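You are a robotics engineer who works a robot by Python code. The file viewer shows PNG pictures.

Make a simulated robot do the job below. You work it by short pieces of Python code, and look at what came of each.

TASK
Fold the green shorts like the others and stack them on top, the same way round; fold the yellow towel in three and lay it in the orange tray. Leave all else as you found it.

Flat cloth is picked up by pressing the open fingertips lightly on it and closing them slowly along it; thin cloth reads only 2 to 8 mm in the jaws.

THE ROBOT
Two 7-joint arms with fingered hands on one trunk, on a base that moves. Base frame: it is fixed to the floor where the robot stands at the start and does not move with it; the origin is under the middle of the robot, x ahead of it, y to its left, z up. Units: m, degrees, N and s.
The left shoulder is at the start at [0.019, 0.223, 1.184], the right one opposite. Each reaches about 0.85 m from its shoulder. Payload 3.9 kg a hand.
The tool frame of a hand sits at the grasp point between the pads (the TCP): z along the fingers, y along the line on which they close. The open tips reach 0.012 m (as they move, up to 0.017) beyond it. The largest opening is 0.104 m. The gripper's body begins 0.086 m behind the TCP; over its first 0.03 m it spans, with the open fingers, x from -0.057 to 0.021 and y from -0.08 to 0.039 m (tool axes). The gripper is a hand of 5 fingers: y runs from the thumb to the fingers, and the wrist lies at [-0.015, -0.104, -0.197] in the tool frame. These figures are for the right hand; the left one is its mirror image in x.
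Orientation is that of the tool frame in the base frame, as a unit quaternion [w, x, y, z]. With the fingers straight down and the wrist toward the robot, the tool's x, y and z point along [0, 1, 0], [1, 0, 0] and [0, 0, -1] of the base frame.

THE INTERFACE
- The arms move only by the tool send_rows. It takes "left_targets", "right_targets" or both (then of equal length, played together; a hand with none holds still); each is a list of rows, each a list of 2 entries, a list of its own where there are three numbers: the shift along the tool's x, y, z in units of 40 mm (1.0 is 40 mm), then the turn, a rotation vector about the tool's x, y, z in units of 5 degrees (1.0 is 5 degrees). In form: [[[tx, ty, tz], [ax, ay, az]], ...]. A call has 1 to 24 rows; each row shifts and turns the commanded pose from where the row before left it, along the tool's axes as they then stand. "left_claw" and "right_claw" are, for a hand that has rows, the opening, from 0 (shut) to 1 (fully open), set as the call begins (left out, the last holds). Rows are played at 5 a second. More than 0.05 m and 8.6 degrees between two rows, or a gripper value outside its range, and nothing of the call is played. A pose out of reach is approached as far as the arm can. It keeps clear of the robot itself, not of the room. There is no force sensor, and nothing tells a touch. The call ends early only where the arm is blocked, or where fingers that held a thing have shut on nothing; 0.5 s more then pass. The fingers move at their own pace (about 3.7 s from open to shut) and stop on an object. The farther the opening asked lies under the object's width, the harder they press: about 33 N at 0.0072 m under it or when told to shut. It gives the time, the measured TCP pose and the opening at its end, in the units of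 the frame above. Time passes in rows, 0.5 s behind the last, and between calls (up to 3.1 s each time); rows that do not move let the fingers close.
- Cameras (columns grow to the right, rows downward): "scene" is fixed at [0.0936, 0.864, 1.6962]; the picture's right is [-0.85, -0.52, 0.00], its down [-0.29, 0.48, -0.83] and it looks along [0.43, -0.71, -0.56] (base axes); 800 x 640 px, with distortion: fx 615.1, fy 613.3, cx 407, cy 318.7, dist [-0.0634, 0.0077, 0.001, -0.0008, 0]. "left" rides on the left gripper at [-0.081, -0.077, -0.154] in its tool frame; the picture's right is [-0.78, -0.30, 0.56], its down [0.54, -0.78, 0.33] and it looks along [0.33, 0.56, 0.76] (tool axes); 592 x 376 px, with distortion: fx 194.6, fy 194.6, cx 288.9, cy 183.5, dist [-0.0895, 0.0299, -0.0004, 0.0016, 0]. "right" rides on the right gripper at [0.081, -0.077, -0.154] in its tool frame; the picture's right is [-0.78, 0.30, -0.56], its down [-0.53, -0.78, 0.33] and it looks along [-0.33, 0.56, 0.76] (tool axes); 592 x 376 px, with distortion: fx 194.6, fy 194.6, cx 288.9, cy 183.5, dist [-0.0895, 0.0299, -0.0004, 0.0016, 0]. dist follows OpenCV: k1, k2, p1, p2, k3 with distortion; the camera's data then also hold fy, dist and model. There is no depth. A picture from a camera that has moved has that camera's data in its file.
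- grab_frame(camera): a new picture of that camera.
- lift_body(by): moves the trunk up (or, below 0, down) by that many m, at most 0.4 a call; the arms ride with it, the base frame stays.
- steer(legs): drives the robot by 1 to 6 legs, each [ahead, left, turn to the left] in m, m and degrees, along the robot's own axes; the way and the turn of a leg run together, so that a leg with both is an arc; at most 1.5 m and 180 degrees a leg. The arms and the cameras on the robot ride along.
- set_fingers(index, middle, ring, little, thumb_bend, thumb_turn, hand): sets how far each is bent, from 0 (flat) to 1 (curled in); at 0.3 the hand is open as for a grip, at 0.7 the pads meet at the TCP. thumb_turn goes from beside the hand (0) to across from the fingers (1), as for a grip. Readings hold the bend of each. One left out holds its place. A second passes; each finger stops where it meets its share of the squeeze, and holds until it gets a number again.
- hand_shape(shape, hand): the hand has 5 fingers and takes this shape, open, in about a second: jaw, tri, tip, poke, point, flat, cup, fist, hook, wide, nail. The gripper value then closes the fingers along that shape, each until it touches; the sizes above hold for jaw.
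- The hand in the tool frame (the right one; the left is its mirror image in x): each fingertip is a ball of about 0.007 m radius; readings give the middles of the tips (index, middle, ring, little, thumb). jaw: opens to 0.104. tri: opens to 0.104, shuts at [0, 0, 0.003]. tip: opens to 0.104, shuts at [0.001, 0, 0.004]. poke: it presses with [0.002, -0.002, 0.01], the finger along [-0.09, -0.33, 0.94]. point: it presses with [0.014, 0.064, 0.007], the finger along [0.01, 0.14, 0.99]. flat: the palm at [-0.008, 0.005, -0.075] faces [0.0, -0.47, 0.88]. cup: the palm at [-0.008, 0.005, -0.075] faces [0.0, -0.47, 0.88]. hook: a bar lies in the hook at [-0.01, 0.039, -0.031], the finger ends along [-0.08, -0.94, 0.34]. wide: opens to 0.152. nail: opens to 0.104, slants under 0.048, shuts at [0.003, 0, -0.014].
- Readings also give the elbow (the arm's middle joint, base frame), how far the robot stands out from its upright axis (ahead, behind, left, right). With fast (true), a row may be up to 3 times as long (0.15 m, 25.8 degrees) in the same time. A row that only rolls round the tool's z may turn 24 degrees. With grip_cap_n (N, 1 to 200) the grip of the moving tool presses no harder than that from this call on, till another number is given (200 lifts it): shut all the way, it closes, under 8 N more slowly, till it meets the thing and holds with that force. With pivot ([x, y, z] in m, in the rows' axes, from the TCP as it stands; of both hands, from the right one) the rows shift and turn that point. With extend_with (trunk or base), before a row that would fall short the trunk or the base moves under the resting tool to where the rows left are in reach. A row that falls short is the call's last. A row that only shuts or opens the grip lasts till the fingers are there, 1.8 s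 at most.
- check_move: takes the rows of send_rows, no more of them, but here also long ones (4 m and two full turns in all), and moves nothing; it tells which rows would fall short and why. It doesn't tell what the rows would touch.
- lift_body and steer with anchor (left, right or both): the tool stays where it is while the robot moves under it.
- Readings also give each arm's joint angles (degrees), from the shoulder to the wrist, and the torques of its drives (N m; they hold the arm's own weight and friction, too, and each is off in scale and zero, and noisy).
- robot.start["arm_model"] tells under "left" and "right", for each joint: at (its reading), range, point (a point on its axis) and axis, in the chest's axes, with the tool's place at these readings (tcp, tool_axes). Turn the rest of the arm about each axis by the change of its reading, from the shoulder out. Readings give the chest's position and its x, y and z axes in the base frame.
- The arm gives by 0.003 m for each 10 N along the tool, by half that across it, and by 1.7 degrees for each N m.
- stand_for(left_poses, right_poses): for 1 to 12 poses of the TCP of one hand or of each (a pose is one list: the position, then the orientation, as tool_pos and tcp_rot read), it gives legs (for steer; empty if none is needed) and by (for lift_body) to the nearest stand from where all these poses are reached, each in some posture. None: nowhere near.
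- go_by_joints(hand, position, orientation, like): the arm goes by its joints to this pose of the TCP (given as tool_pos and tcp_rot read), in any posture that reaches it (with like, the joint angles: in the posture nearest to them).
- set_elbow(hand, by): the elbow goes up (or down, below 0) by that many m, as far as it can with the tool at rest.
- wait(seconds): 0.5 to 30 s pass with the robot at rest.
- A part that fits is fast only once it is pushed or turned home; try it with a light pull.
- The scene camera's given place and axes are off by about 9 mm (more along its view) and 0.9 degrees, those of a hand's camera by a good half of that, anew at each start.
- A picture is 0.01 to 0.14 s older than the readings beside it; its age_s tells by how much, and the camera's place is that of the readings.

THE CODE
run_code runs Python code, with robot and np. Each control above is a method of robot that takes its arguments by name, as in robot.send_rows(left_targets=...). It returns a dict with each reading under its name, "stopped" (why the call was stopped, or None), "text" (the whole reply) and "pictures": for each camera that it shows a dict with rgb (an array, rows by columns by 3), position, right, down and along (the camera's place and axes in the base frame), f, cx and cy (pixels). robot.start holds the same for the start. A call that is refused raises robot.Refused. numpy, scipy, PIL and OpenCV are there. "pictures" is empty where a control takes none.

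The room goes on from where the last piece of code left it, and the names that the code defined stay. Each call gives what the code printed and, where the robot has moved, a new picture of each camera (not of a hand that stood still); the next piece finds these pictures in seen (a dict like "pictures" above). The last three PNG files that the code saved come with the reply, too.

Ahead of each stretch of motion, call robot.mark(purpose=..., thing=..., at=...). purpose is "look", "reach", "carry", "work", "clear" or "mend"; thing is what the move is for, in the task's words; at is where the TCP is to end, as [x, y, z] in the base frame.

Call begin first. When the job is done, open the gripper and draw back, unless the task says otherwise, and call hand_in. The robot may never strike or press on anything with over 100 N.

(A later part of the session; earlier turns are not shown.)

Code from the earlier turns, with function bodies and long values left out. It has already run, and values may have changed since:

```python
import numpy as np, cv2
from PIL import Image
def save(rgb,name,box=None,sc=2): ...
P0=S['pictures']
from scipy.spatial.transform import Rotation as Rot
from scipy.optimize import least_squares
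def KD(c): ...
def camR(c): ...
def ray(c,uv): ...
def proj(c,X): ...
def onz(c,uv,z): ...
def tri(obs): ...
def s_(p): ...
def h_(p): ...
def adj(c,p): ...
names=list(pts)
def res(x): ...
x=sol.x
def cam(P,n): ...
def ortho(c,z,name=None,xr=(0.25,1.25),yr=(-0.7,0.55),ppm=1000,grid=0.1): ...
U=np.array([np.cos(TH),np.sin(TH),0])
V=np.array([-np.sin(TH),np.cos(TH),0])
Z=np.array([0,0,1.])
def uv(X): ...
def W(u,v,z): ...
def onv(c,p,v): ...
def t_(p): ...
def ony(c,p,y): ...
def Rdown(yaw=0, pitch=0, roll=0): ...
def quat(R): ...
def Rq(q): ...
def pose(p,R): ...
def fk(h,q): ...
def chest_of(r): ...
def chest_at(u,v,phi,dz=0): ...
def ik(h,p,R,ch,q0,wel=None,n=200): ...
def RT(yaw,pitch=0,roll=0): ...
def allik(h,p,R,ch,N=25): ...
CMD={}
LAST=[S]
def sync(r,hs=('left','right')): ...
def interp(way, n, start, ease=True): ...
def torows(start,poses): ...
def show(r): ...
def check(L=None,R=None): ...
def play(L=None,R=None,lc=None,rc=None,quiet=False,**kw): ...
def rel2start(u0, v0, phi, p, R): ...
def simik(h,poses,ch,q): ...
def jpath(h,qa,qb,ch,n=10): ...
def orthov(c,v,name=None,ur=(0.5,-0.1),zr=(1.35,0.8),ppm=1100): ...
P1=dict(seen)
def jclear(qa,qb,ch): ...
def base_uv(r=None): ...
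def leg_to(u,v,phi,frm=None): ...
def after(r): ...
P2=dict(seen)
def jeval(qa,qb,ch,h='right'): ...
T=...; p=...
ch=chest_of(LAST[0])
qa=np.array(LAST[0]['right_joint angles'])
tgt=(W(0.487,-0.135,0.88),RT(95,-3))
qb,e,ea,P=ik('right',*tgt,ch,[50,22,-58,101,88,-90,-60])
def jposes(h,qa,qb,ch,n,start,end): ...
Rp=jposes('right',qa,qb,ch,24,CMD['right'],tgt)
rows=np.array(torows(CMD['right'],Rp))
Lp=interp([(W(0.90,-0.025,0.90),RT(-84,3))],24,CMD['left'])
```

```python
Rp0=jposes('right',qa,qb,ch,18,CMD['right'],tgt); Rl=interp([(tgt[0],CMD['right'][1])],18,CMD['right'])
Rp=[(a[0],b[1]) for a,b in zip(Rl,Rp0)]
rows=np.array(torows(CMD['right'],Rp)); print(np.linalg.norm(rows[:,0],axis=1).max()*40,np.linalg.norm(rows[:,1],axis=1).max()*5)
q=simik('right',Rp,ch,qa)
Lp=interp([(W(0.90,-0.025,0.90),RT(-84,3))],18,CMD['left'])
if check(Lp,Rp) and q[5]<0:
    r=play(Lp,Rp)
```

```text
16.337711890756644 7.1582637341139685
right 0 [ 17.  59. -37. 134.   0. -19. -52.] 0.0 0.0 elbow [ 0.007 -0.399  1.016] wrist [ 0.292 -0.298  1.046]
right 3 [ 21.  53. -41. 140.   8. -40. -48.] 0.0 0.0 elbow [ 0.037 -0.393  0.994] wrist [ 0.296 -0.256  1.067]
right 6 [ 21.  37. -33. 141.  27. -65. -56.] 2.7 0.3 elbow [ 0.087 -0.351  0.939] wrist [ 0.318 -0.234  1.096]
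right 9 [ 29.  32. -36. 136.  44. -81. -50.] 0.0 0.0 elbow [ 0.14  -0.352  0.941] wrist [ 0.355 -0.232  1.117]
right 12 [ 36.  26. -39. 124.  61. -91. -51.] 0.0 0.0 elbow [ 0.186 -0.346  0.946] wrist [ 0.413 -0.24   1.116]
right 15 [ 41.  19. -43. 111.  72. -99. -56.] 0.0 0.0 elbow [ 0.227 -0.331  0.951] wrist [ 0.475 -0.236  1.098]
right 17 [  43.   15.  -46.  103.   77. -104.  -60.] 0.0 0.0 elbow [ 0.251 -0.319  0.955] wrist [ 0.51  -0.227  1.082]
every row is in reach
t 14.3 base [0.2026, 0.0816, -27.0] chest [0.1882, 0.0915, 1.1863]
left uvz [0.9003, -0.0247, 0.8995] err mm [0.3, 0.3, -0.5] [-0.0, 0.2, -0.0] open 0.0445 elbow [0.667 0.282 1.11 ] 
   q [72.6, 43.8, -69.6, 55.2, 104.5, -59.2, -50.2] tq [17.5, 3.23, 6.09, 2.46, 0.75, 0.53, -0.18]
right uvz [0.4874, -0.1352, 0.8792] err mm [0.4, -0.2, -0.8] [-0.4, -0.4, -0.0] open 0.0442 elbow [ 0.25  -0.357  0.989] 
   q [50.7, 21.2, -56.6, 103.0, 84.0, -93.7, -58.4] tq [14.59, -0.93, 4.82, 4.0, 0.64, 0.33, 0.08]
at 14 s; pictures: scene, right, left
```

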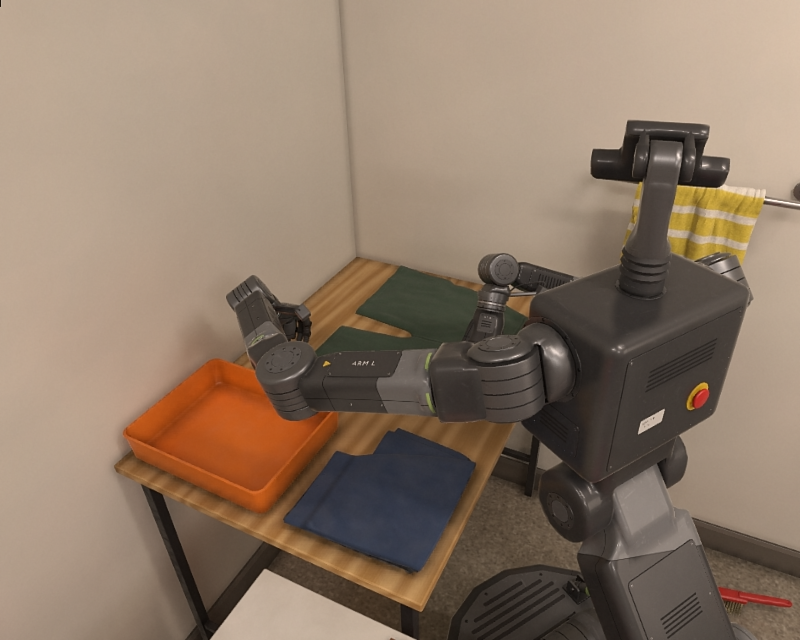

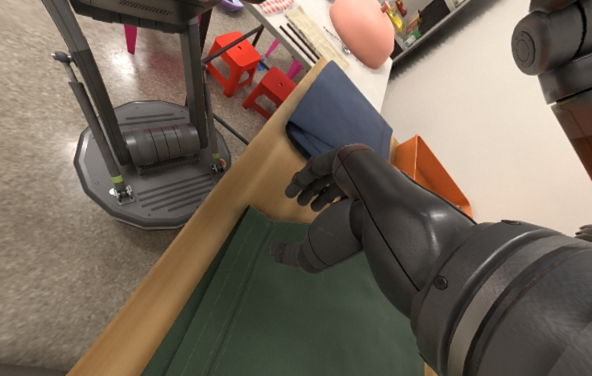

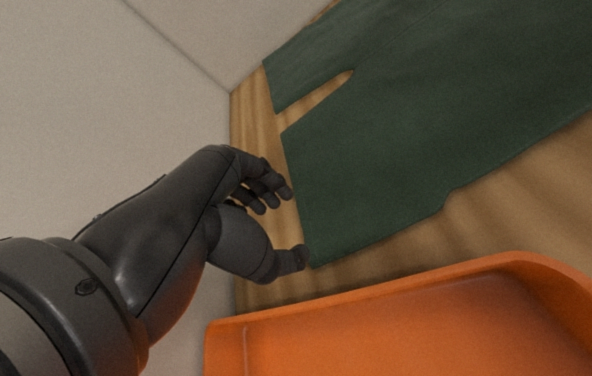

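```python
P3=dict(seen)
PT={k:x[19+3*j:22+3*j].copy() for j,k in enumerate(names)}
PT['Lhem_out']=np.array([0.94,0.105,0.798]); PT['nearR']=np.array([0.475,-0.578,0.795])
views={'s':(P1,'scene'),'r0':(P0,'right'),'r1':(P1,'right'),'r2':(P2,'right'),'r3':(P3,'right'),'l0':(P0,'left'),'l1':(P1,'left'),'l2':(P2,'left'),'l3':(P3,'left')}
def sheet(keys,vs,name,hw=10,sc=7):
    rows=[]; cen={}
    for k in keys:
        row=[]
        for vn in vs:
            P_,n=views[vn]; c=cam(P_,n); p=proj(c,PT[k])[0]; im=np.asarray(c['rgb']).astype(np.uint8)
            t=np.zeros((2*hw*sc,2*hw*sc,3),np.uint8)
            q=(PT[k]-c['position'])@camR(c).T
            if q[2]>0 and 0<p[0]<im.shape[1] and 0<p[1]<im.shape[0]:
                M=np.array([[1/sc,0,p[0]-hw],[0,1/sc,p[1]-hw]])
                t=cv2.warpAffine(im,M,(2*hw*sc,2*hw*sc),flags=cv2.INTER_CUBIC|cv2.WARP_INVERSE_MAP)
                t=np.clip(t*1.5,0,255).astype(np.uint8); cv2.drawMarker(t,(hw*sc,hw*sc),(255,0,255),cv2.MARKER_CROSS,7,1); cen[(k,vn)]=p
            cv2.putText(t,vn+' '+k,(2,12),0,0.4,(255,255,255),1); t[-1]=255;t[:,-1]=255; row.append(t)
        rows.append(np.hstack(row))
    Image.fromarray(np.vstack(rows)).save(name); return cen
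cen=sheet(['farcorner','Rhem_in','Lhem_in','Lhem_out','waistL','waistR','seam','bandL'],list(views),'a.png')
save(P3['left']['rgb'],'l0.png',(200,120,480,340),5)
save(P3['right']['rgb'],'r0.png',(150,120,400,340),5)
```

```text
at 14 s; pictures: a.png, l0.png, r0.png
```

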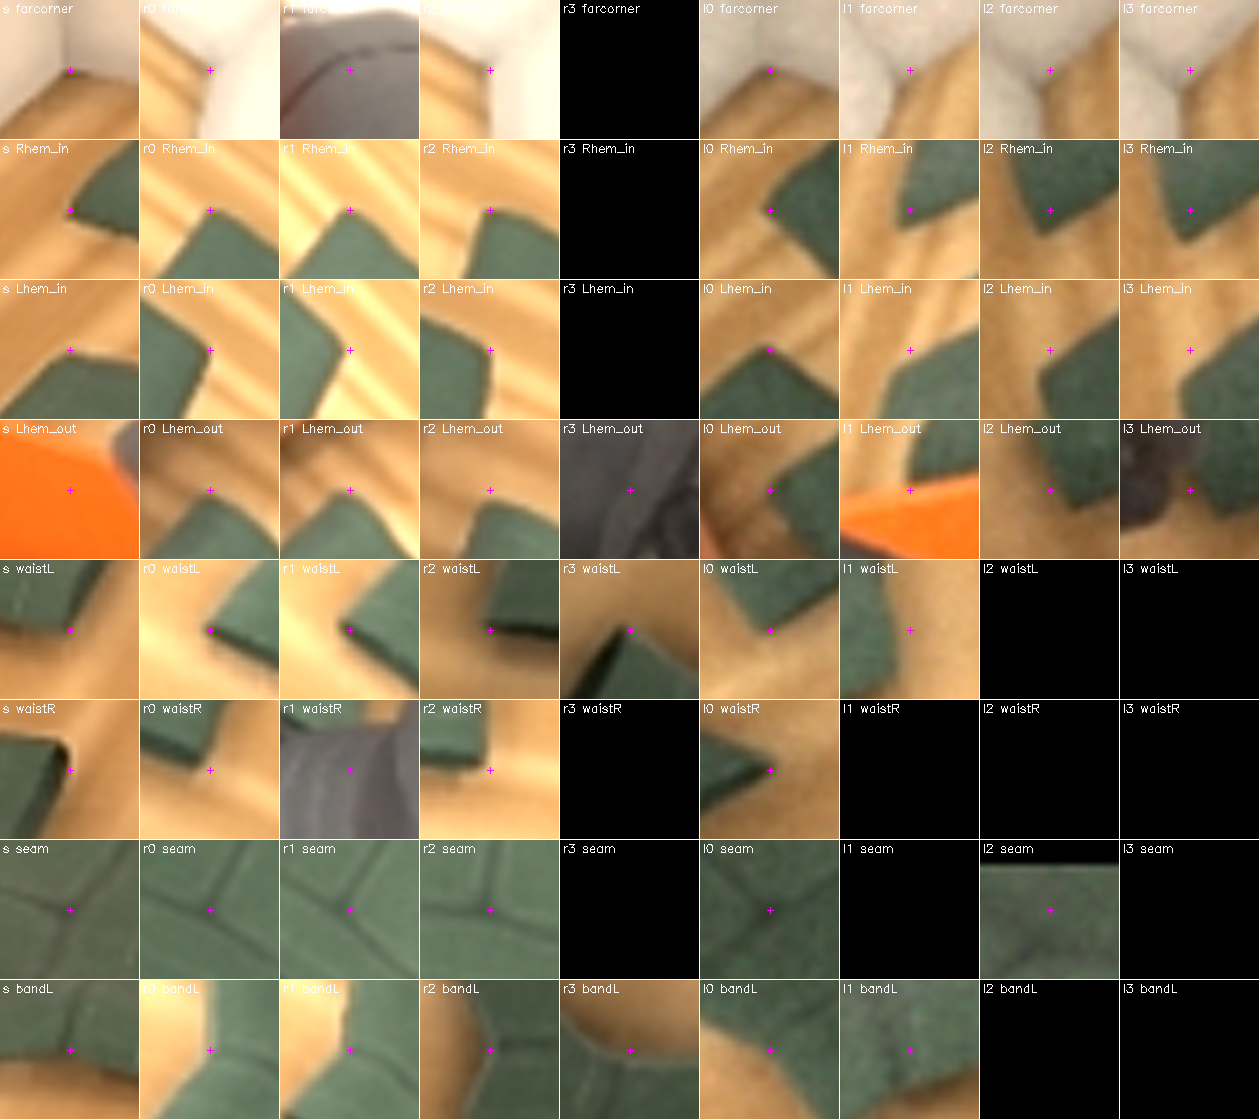

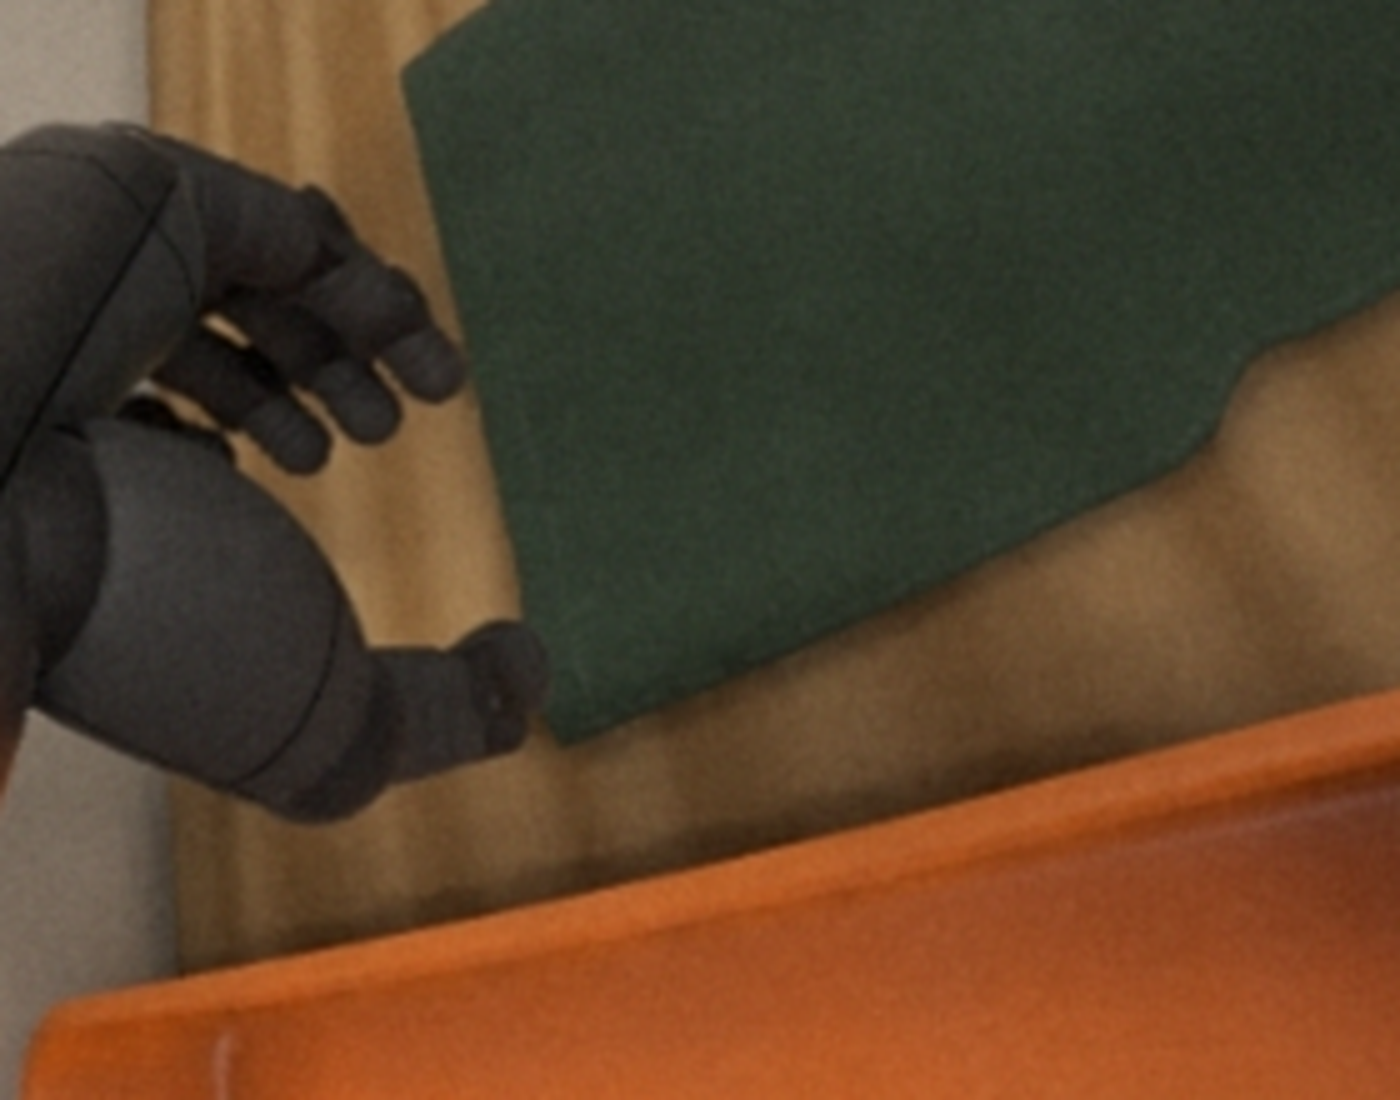

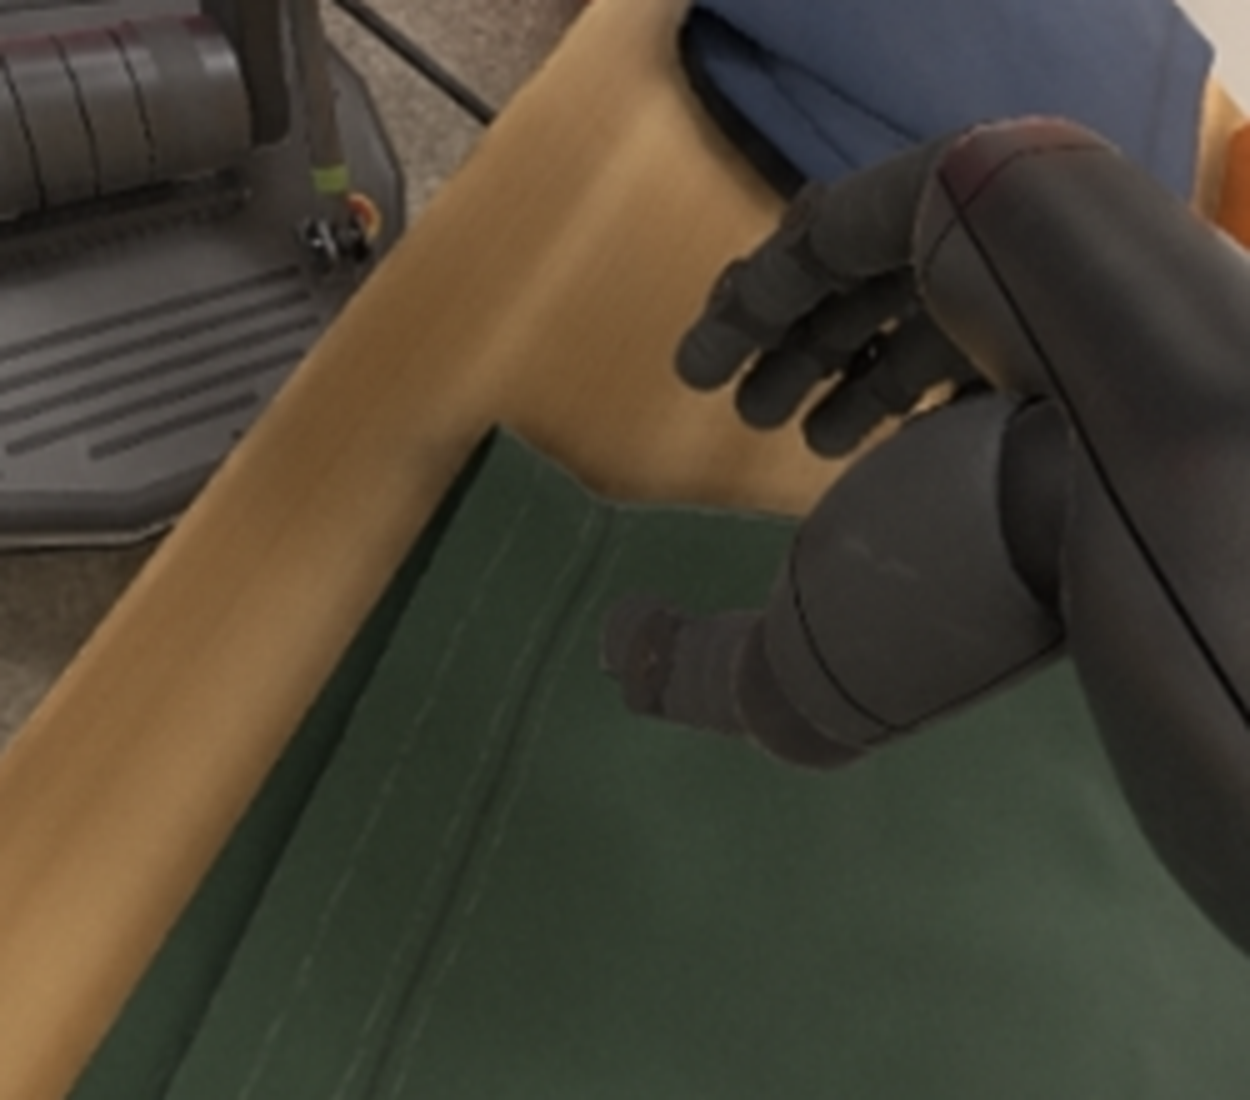

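```python
keys=['farcorner','Rhem_in','Lhem_in','Lhem_out','waistL','waistR','seam','bandL']; vs=list(views)
raw={'farcorner':dict(s=(68,70),r0=(211,72),r2=(487,69),l0=(770,70),l1=(897,88),l2=(1040,89),l3=(1180,91)),
'Rhem_in':dict(s=(66,214),r0=(211,207),r1=(349,206),r2=(486,206),l0=(762,210),l1=(900,231),l2=(1041,237),l3=(1184,244)),
'Lhem_in':dict(s=(66,352),r0=(212,352),r1=(345,350),r2=(493,347),l0=(767,344),l1=(892,374),l2=(1038,374),l3=(1178,386)),
'Lhem_out':dict(r0=(210,489),r1=(346,491),r2=(481,500),l0=(768,487),l2=(1072,512),l3=(1221,518)),
'waistL':dict(s=(64,632),r0=(205,628),r1=(340,626),r2=(484,626),r3=(624,628),l0=(764,633),l1=(896,680)),
'waistR':dict(s=(68,750),r0=(200,770),r2=(482,768),l0=(773,768)),
'seam':dict(s=(66,911),r0=(213,918),r1=(342,913),r2=(486,916),l0=(766,910),l2=(1035,948)),
'bandL':dict(s=(66,1052),r0=(210,1055),r1=(343,1053),r2=(493,1044),r3=(612,1057),l0=(765,1047))}
OBS=[]
for i,k in enumerate(keys):
    for vn,p in raw[k].items():
        j=vs.index(vn); OBS.append((k,vn,cen[(k,vn)]+(np.array(p)-[70+140*j,70+140*i])/7))
def zc(p,o,s): return (np.array(p)+.5)/s-.5+np.array(o)
for k,p in dict(blue_a=(410,590),blue_b=(556,410),blue_c=(1003,390),blue_e=(363,940)).items(): OBS.append((k,'l1',zc(p,(190,0),3.2)))
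for k,p in dict(blue_a=(551,217),blue_b=(592,340),blue_c=(404,436),blue_e=(366,64)).items(): OBS.append((k,'r1',zc(p,(0,0),3.2)))
for k,p in dict(blue_a=(400,245),blue_b=(770,106),blue_c=(1235,316),blue_e=(82,655),blue_d=(897,965)).items(): OBS.append((k,'s',zc(p,(270,410),6)))
OBS+=[('blue_d','l0',np.array(h_((703,803)))),('nearR','s',zc((966,701),(330,130),4)),('nearR','r1',zc((1012,900),(0,0),3.2)),('nearR','r0',np.array(h_((707,603)))),('nearL','s',np.array(s_((965,1100)))),('nearL','l0',np.array(h_((700,828))))]
PT['blue_e']=np.array([0.66,0.39,0.815])
TIP=[]
for h,o,ps in (('left',(200,120),[(434,372),(370,412),(301,444),None,(516,653)]),('right',(150,120),[(706,360),(767,398),(833,428),None,(633,630)])):
    r=LAST[0]; R=Rq(r[h+'_tcp_rot'])
    for t,p in zip(r[h+'_fingertips'],ps):
        if p: TIP.append((h,np.array(r[h+'_tool_pos'])+R@np.array(t),zc(p,o,5)))
allk=sorted(set(o[0] for o in OBS)); ci={'scene':0,'right':1,'left':2}
onT2={'farcorner':0,'nearR':-0.002,'nearL':0,'Rhem_in':.004,'Lhem_in':.004,'Lhem_out':.004,'waistL':.004,'waistR':.004,'seam':.006,'bandL':.005}
def res2(x):
    cs={vn:adj(P_[n],x[6*ci[n]:6*ci[n]+6]) for vn,(P_,n) in views.items()}; r=[]
    for k,vn,p in OBS:
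        j=allk.index(k); r+=list((proj(cs[vn],x[19+3*j:22+3*j])[0]-p)/0.7)
    for h,X,p in TIP: r+=list((proj(cs[h[0]+'3'],X)[0]-p)/1.0)
    for k,d in onT2.items(): r.append((x[21+3*allk.index(k)]-x[18]-d)/0.003)
    r+=list(x[0:3]/np.array([.006,.006,.012]))+list(x[3:6]/np.radians(.6))
    for i in (6,12): r+=list(x[i:i+3]/.004)+list(x[i+3:i+6]/np.radians(.4))
    return np.array(r)
sol=least_squares(res2,np.r_[x[:19],np.concatenate([PT[k] for k in allk])],loss='soft_l1'); y=sol.x
np.set_printoptions(precision=4)
print(sol.cost,len(sol.fun))
for i in range(3):print(y[6*i:6*i+3],np.degrees(y[6*i+3:6*i+6]))
print('zt',y[18],np.sqrt(np.linalg.inv(sol.jac.T@sol.jac)[18,18]))
for j,k in enumerate(allk): PT[k]=y[19+3*j:22+3*j]; print(k,uv(PT[k]))
CA={'scene':y[0:6],'right':y[6:12],'left':y[12:18]}
rr=res2(y); print([(o[0],o[1],np.round(rr[2*i:2*i+2],1).tolist()) for i,o in enumerate(OBS) if np.abs(rr[2*i:2*i+2]).max()>2]); print(np.round(rr[2*len(OBS):2*len(OBS)+16],1))
def orthoT(c,z,name=None,ur=(0.3,1.15),vr=(-0.7,0.4),ppm=1100,grid=0.05,gain=1.3,marks=()):
    us=np.arange(ur[1],ur[0],-1/ppm); vv=np.arange(vr[1],vr[0],-1/ppm)
    Y,X=np.meshgrid(vv,us); Wd=X.ravel()[:,None]*U+Y.ravel()[:,None]*V+z*Z
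    p=proj(c,Wd); q=(Wd-c['position'])@camR(c).T
    p[(q[:,2]<0.02)|(np.hypot(q[:,0],q[:,1])/np.maximum(q[:,2],1e-6)>2.3)]=-10
    im=cv2.remap(np.asarray(c['rgb']).astype(np.uint8),p[:,0].reshape(X.shape).astype(np.float32),p[:,1].reshape(X.shape).astype(np.float32),cv2.INTER_CUBIC)
    im=np.ascontiguousarray(np.clip(im*gain,0,255).astype(np.uint8)); ov=im.copy(); tx=[]
    for g in np.arange(np.ceil(ur[0]/grid)*grid,ur[1],grid):
        r=int(round((ur[1]-g)*ppm)); cv2.line(ov,(0,r),(im.shape[1],r),(255,255,255),1); tx.append(('%.2f'%g,(2,r-2)))
    for g in np.arange(np.ceil(vr[0]/grid)*grid,vr[1],grid):
        r=int(round((vr[1]-g)*ppm)); cv2.line(ov,(r,0),(r,im.shape[0]),(255,255,255),1); tx.append(('%.2f'%g,(r+2,12)))
    im=cv2.addWeighted(im,0.8,ov,0.2,0)
    for t,o in tx: cv2.putText(im,t,o,0,0.4,(0,255,255),1)
    for m in marks: cv2.circle(im,(int((vr[1]-m[1])*ppm),int((ur[1]-m[0])*ppm)),int(0.007*ppm),(255,0,255),1)
    if name: Image.fromarray(im).save(name)
    return im
orthoT(cam(P3,'left'),y[18]+0.004,'a.png',(0.7,1.1),(-0.35,0.15),2200);orthoT(cam(P3,'right'),y[18]+0.004,'b.png',(0.35,0.7),(-0.35,0.15),2200);
```

```text
32.45197439256408 186
[-0.0013  0.0011 -0.0127] [-0.2134  1.1886 -0.4676]
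[ 0.0007  0.0001 -0.0014] [ 0.3027  0.3017 -0.1084]
[ 0.0001 -0.0025  0.006 ] [ 0.6146 -0.0877 -0.3871]
zt 0.7820697492518556 0.0022454022543077854
Lhem_in [ 0.9465 -0.2773  0.7854]
Lhem_out [0.9458 0.0043 0.7901]
Rhem_in [ 0.9438 -0.3446  0.7865]
bandL [ 0.5069 -0.1116  0.7863]
blue_a [0.7062 0.1377 0.8063]
blue_b [0.627  0.0239 0.8027]
blue_c [0.4437 0.0501 0.8026]
blue_d [0.4434 0.3156 0.8064]
blue_e [0.7053 0.3248 0.8057]
farcorner [ 1.1097 -0.6424  0.7808]
nearL [0.4203 0.3569 0.7793]
nearR [ 0.4158 -0.6384  0.7791]
seam [ 0.5269 -0.3117  0.7878]
waistL [ 0.4674 -0.112   0.7864]
waistR [ 0.4659 -0.5085  0.7916]
[('blue_a', 'l1', [-0.5, 3.2])]
[-0.  -0.7  0.4 -0.4  1.8 -0.5 -1.3  1.1 -0.2 -1.  -0.4  0.3 -0.4  0.1  1.1  0.8]
at 14 s; pictures: a.png, b.png
```

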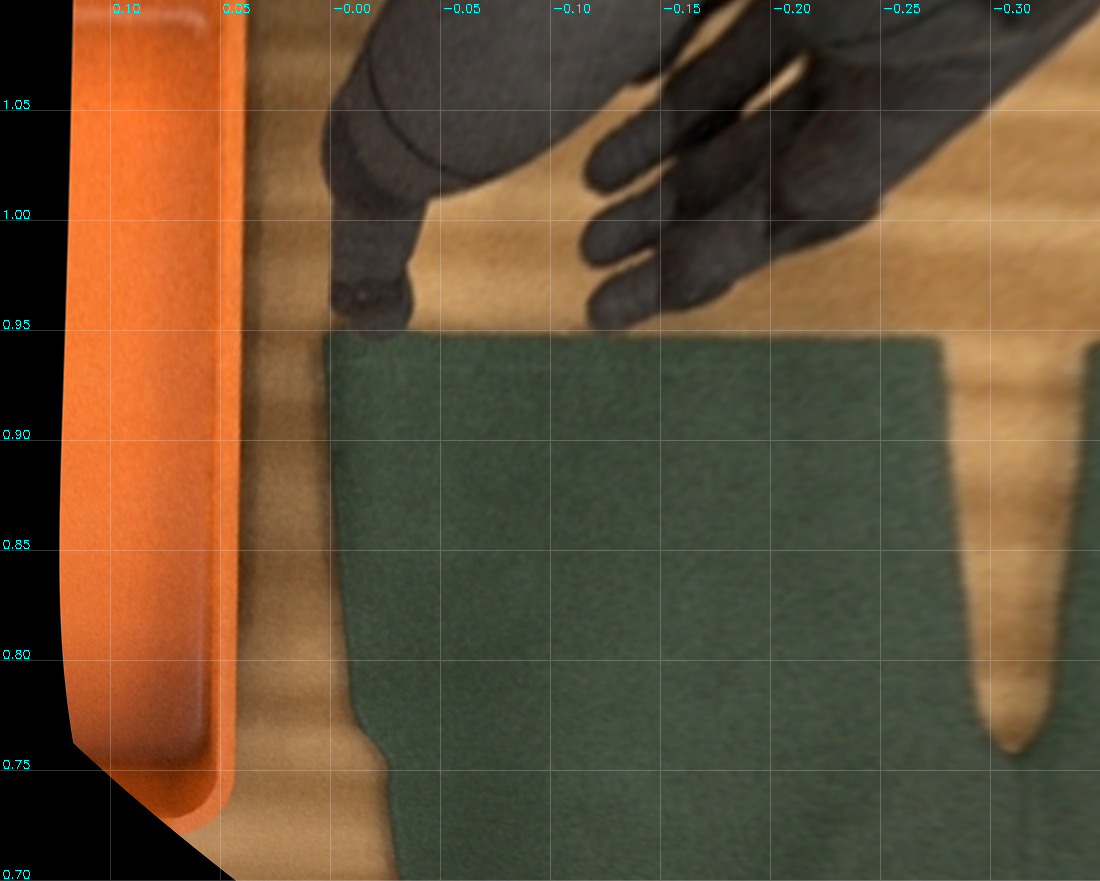

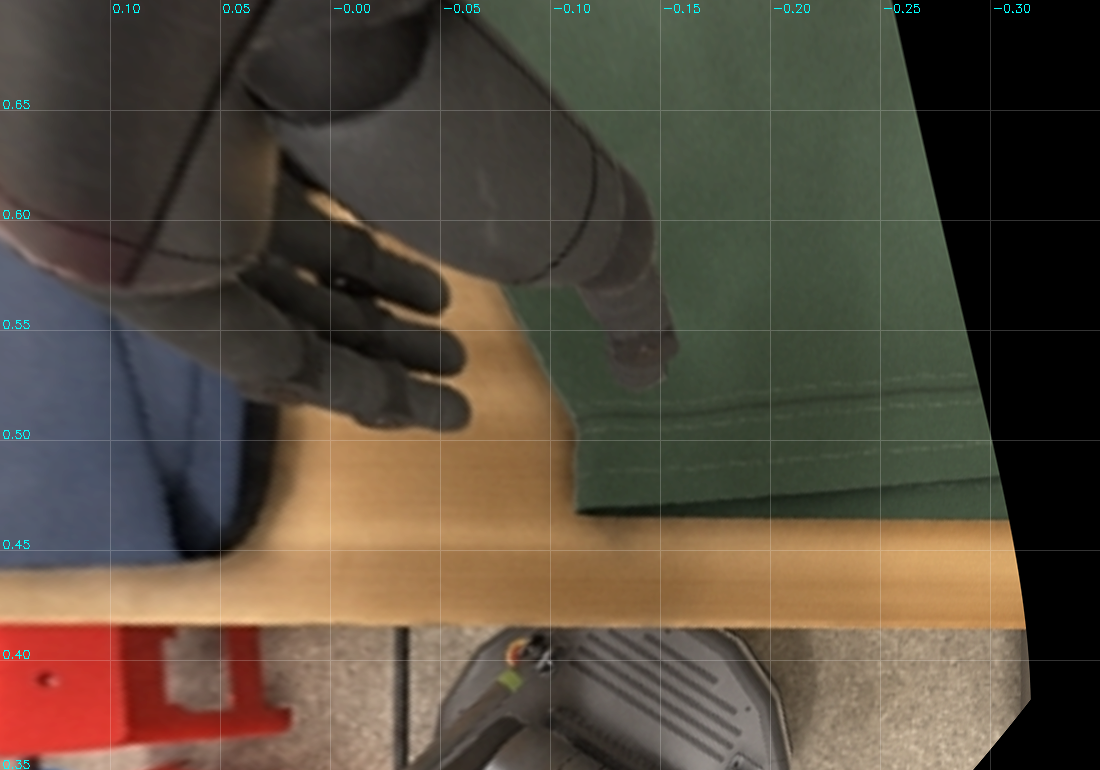

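```python
ZT=0.781
GL=(W(0.917,-0.018,0.794),RT(-86,3)); GR=(W(0.489,-0.132,0.794),RT(93,-3))
Lp=interp([(GL[0]+0.012*Z,GL[1])],7,CMD['left']); Lp+=interp([GL],3,Lp[-1],False)
Rp=interp([(GR[0]+0.012*Z,GR[1])],7,CMD['right']); Rp+=interp([GR],3,Rp[-1],False)
simik('left',Lp[-1:],chest_of(LAST[0]),LAST[0]['left_joint angles'])
if check(Lp,Rp):
    robot.mark(purpose='reach',thing='green shorts',at=list(GL[0]))
    r=play(Lp,Rp); print(r['left_fingertips'],r['right_fingertips'])
def zoomhands(P=None,sc=4):
    P=P or LAST[0]['pictures']
    if 'left' in P: save(np.clip(P['left']['rgb']*1.5,0,255),'l0.png',(190,110,450,330),sc)
    if 'right' in P: save(np.clip(P['right']['rgb']*1.3,0,255),'r0.png',(140,110,400,330),sc)
zoomhands()
```

```text
left 0 [ 66.  32. -65.  29. 109. -58. -73.] 0.0 0.0 elbow [0.6595 0.2214 1.0659] wrist [0.924  0.0974 0.9855]
every row is in reach
t 16.6 base [0.2026, 0.0816, -27.0] chest [0.1879, 0.0913, 1.1864]
left uvz [0.9169, -0.0176, 0.7938] err mm [-0.1, 0.4, -0.2] [-0.0, 0.3, 0.0] open 0.0445 elbow [0.6558 0.2173 1.066 ] 
   q [65.7, 31.1, -63.5, 28.0, 108.3, -59.4, -73.9] tq [17.38, 3.49, 3.9, 2.59, 0.88, 0.17, -0.22]
right uvz [0.4902, -0.1326, 0.794] err mm [1.3, -0.5, 0.0] [-0.3, -0.0, 0.3] open 0.0442 elbow [ 0.2309 -0.3414  0.961 ] 
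   q [44.0, 20.8, -60.6, 95.6, 77.3, -86.0, -66.1] tq [13.31, -1.56, 4.46, 3.76, 0.42, 0.32, -0.05]
[[-0.006, 0.029, 0.0032], [0.011, 0.0293, 0.0035], [0.0264, 0.0296, 0.0005], [0.0422, 0.032, -0.012], [-0.0003, -0.0301, 0.0032]] [[0.0065, 0.0297, 0.0034], [-0.0111, 0.0292, 0.0041], [-0.0269, 0.0297, 0.0], [-0.0424, 0.0322, -0.0116], [-0.0004, -0.0297, 0.0038]]
at 17 s; pictures: scene, right, left
```

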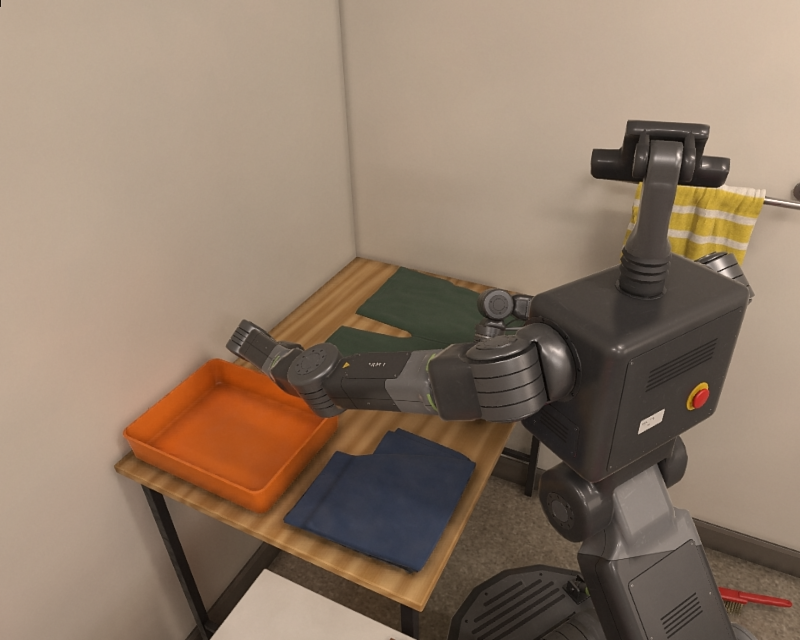

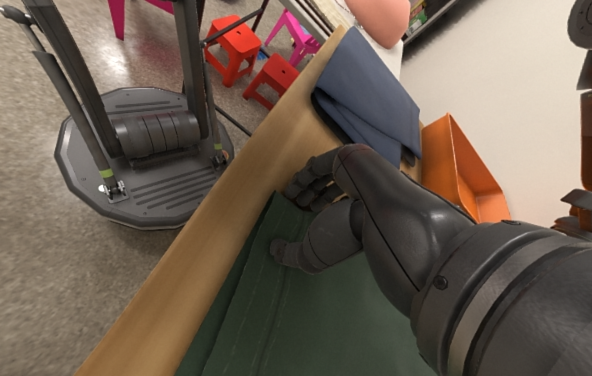

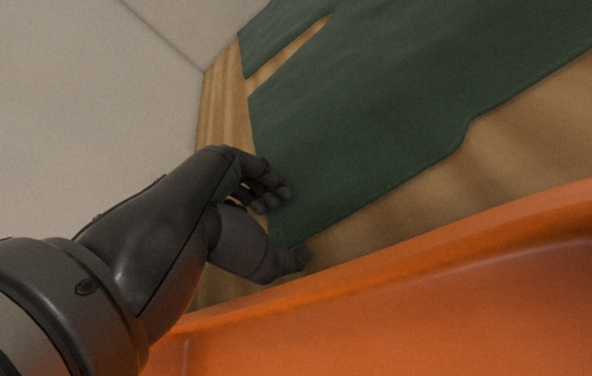

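```python
print(LAST[0]['pictures'].keys())
def zoomhands(hs=('left','right'),sc=4):
    for h in hs:
        c=robot.grab_frame(camera=h)['pictures'][h]
        save(np.clip(c['rgb']*(1.7 if h=='left' else 1.4),0,255),h[0]+'0.png',(190,110,450,330) if h=='left' else (140,110,400,330),sc)
def nudge(dl=None,dr=None,n=2,**kw):
    L=interp([(CMD['left'][0]+W(*dl),CMD['left'][1])],n,CMD['left'],False) if dl is not None else None
    R=interp([(CMD['right'][0]+W(*dr),CMD['right'][1])],n,CMD['right'],False) if dr is not None else None
    return play(L,R,**kw)
r=nudge((0,0,-0.004),(0,0,-0.004)); print(r['left_fingertips'],r['right_fingertips'])
zoomhands()
```

```text
dict_keys([])
t 17.5 base [0.2026, 0.0816, -27.0] chest [0.1859, 0.0916, 1.1865]
left uvz [0.9171, -0.0185, 0.7933] err mm [0.2, -0.4, 3.3] [0.2, 0.3, 0.0] open 0.0452 elbow [0.6559 0.2093 1.067 ] 
   q [66.2, 29.7, -63.3, 25.4, 108.2, -59.8, -75.0] tq [13.94, 2.39, 1.91, 1.6, 0.46, 0.13, -0.28]
right uvz [0.49, -0.1315, 0.7937] err mm [1.0, 0.6, 3.7] [0.3, -0.2, 0.3] open 0.0437 elbow [ 0.232  -0.3405  0.96  ] 
   q [43.9, 20.7, -60.4, 95.1, 77.7, -85.8, -66.7] tq [11.54, -0.31, 2.87, 1.54, -0.49, -0.18, -0.14]
[[-0.006, 0.029, 0.0032], [0.011, 0.0293, 0.0035], [0.0264, 0.0296, 0.0005], [0.0422, 0.032, -0.012], [-0.0001, -0.0309, 0.0027]] [[0.0062, 0.0285, 0.004], [-0.0111, 0.0292, 0.0041], [-0.0269, 0.0297, 0.0], [-0.0424, 0.0322, -0.0116], [-0.0004, -0.0297, 0.0038]]
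at 18 s; pictures: scene, l0.png, r0.png
```

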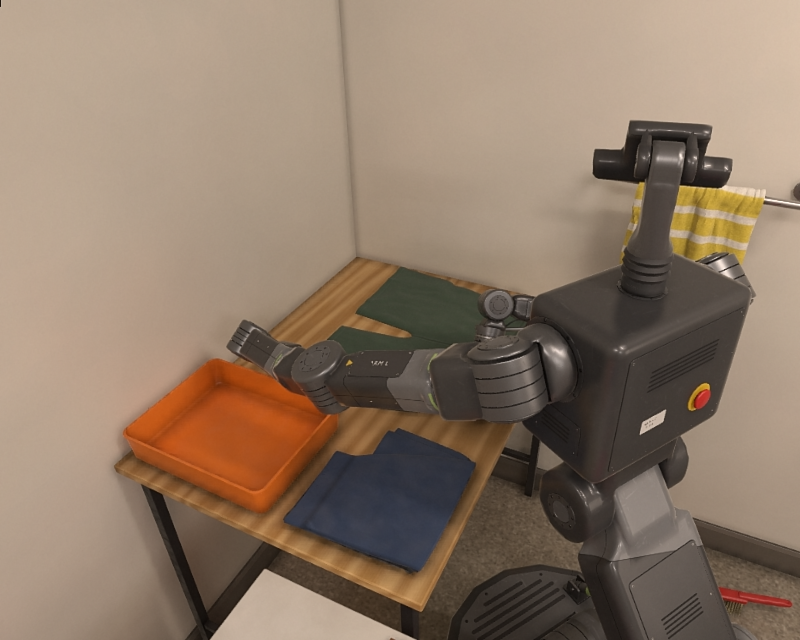

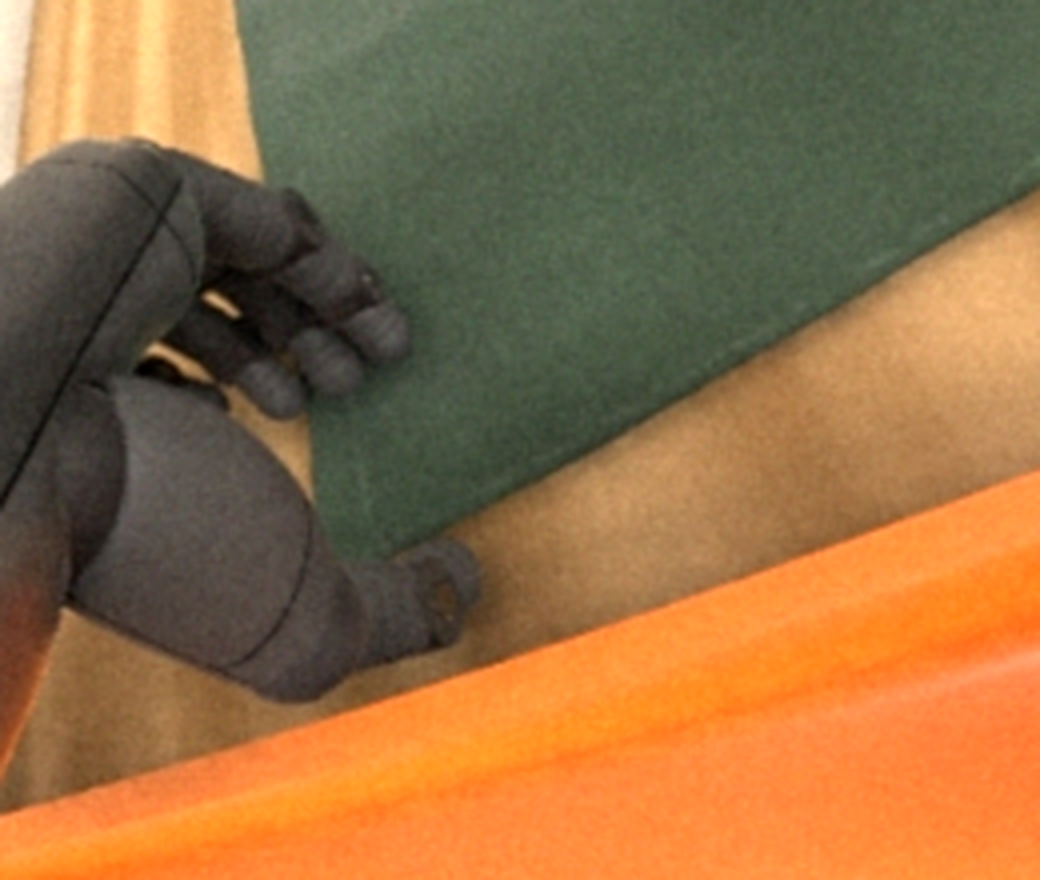

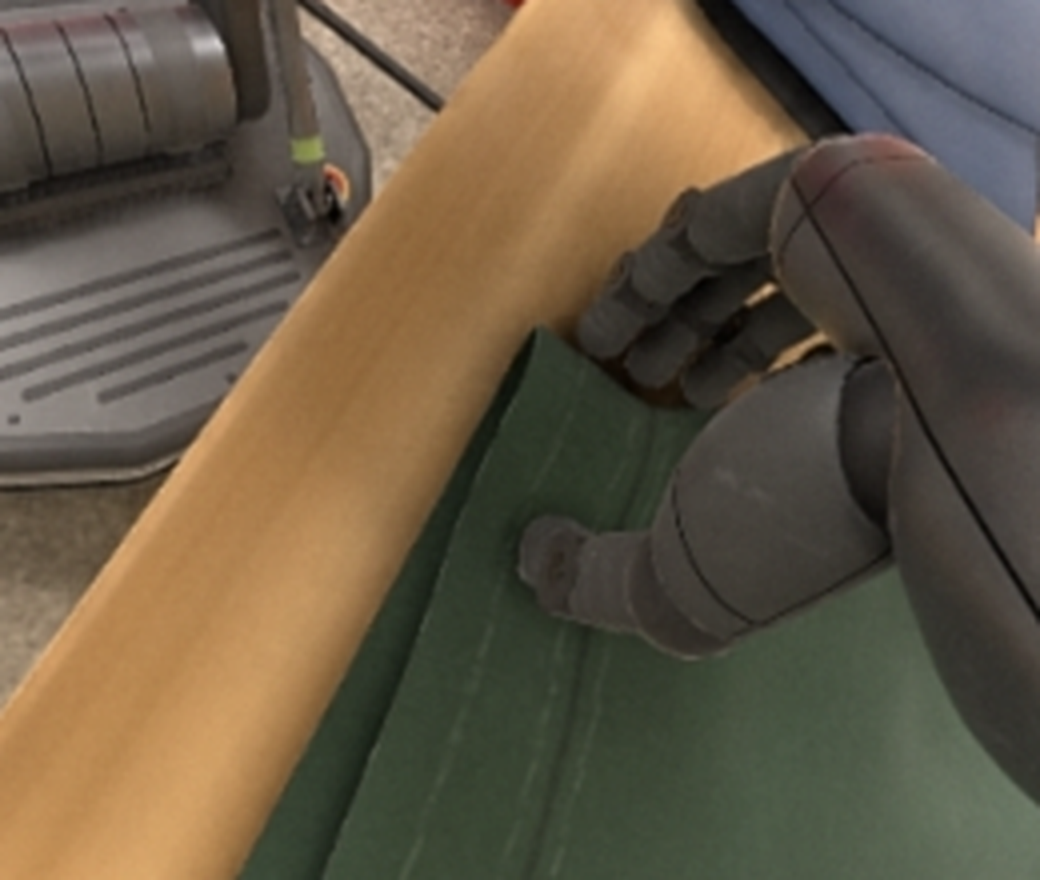

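```python
Lp=interp([(W(0.917,-0.018,0.7905),RT(-86,0.5))],2,CMD['left'],False); Rp=interp([(W(0.489,-0.132,0.7905),RT(93,-0.5))],2,CMD['right'],False)
r=play(Lp,Rp); print(r['left_fingertips'],r['right_fingertips'])
r=play([CMD['left']]*9,[CMD['right']]*9,lc=0,rc=0); print(r['left_fingertips'],r['right_fingertips'])
zoomhands()
```

```text
t 18.5 base [0.2027, 0.0816, -27.0] chest [0.1868, 0.0918, 1.1863]
left uvz [0.9171, -0.0189, 0.793] err mm [0.2, -0.9, 2.5] [-0.2, -0.1, 0.0] open 0.0428 elbow [0.6567 0.2072 1.07  ] 
   q [66.9, 29.6, -64.8, 26.2, 106.4, -59.8, -72.7] tq [14.97, 3.45, 3.03, 2.67, 0.58, 0.26, -0.29]
right uvz [0.4905, -0.1328, 0.7939] err mm [1.6, -0.7, 3.4] [-0.4, -0.3, -0.1] open 0.0425 elbow [ 0.2279 -0.3411  0.959 ] 
   q [43.3, 21.2, -59.4, 94.7, 79.2, -85.3, -67.9] tq [11.45, -0.73, 2.96, 2.64, 0.21, -0.01, -0.01]
[[-0.006, 0.029, 0.0032], [0.0107, 0.0272, 0.0024], [0.0264, 0.0296, 0.0005], [0.0422, 0.032, -0.012], [0.0002, -0.0316, 0.0044]] [[0.0067, 0.03, 0.0043], [-0.0111, 0.0292, 0.0041], [-0.0269, 0.0297, 0.0], [-0.0424, 0.0322, -0.0116], [0.0, -0.0296, 0.0028]]
t 22.4 base [0.2026, 0.0816, -27.0] chest [0.1866, 0.0912, 1.1864]
left uvz [0.9167, -0.0204, 0.7942] err mm [-0.0, -2.4, 3.7] [-0.4, -0.1, 0.0] open 0.0 elbow [0.6568 0.2082 1.07  ] 
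   q [66.9, 29.6, -64.7, 26.4, 106.5, -59.8, -72.6] tq [14.45, 4.34, 2.25, 1.49, 0.07, 0.32, -0.35]
right uvz [0.4907, -0.1338, 0.7932] err mm [1.9, -1.6, 2.7] [-0.4, -0.5, -0.1] open 0.0 elbow [ 0.2279 -0.3411  0.959 ] 
   q [43.2, 21.2, -59.3, 94.5, 79.2, -85.3, -68.1] tq [10.73, -0.75, 2.97, 3.32, 0.48, -0.09, 0.0]
[[-0.0066, 0.0083, 0.0042], [0.0091, 0.0063, 0.0034], [0.0275, -0.0003, 0.0005], [0.042, 0.0017, -0.0124], [-0.0013, -0.0047, 0.003]] [[0.006, -0.0019, 0.0021], [-0.0102, -0.0014, 0.0027], [-0.028, -0.0007, 0.0005], [-0.0423, 0.0018, -0.012], [-0.0015, -0.0174, 0.0027]]
at 22 s; pictures: scene, right, left, l0.png, r0.png
```

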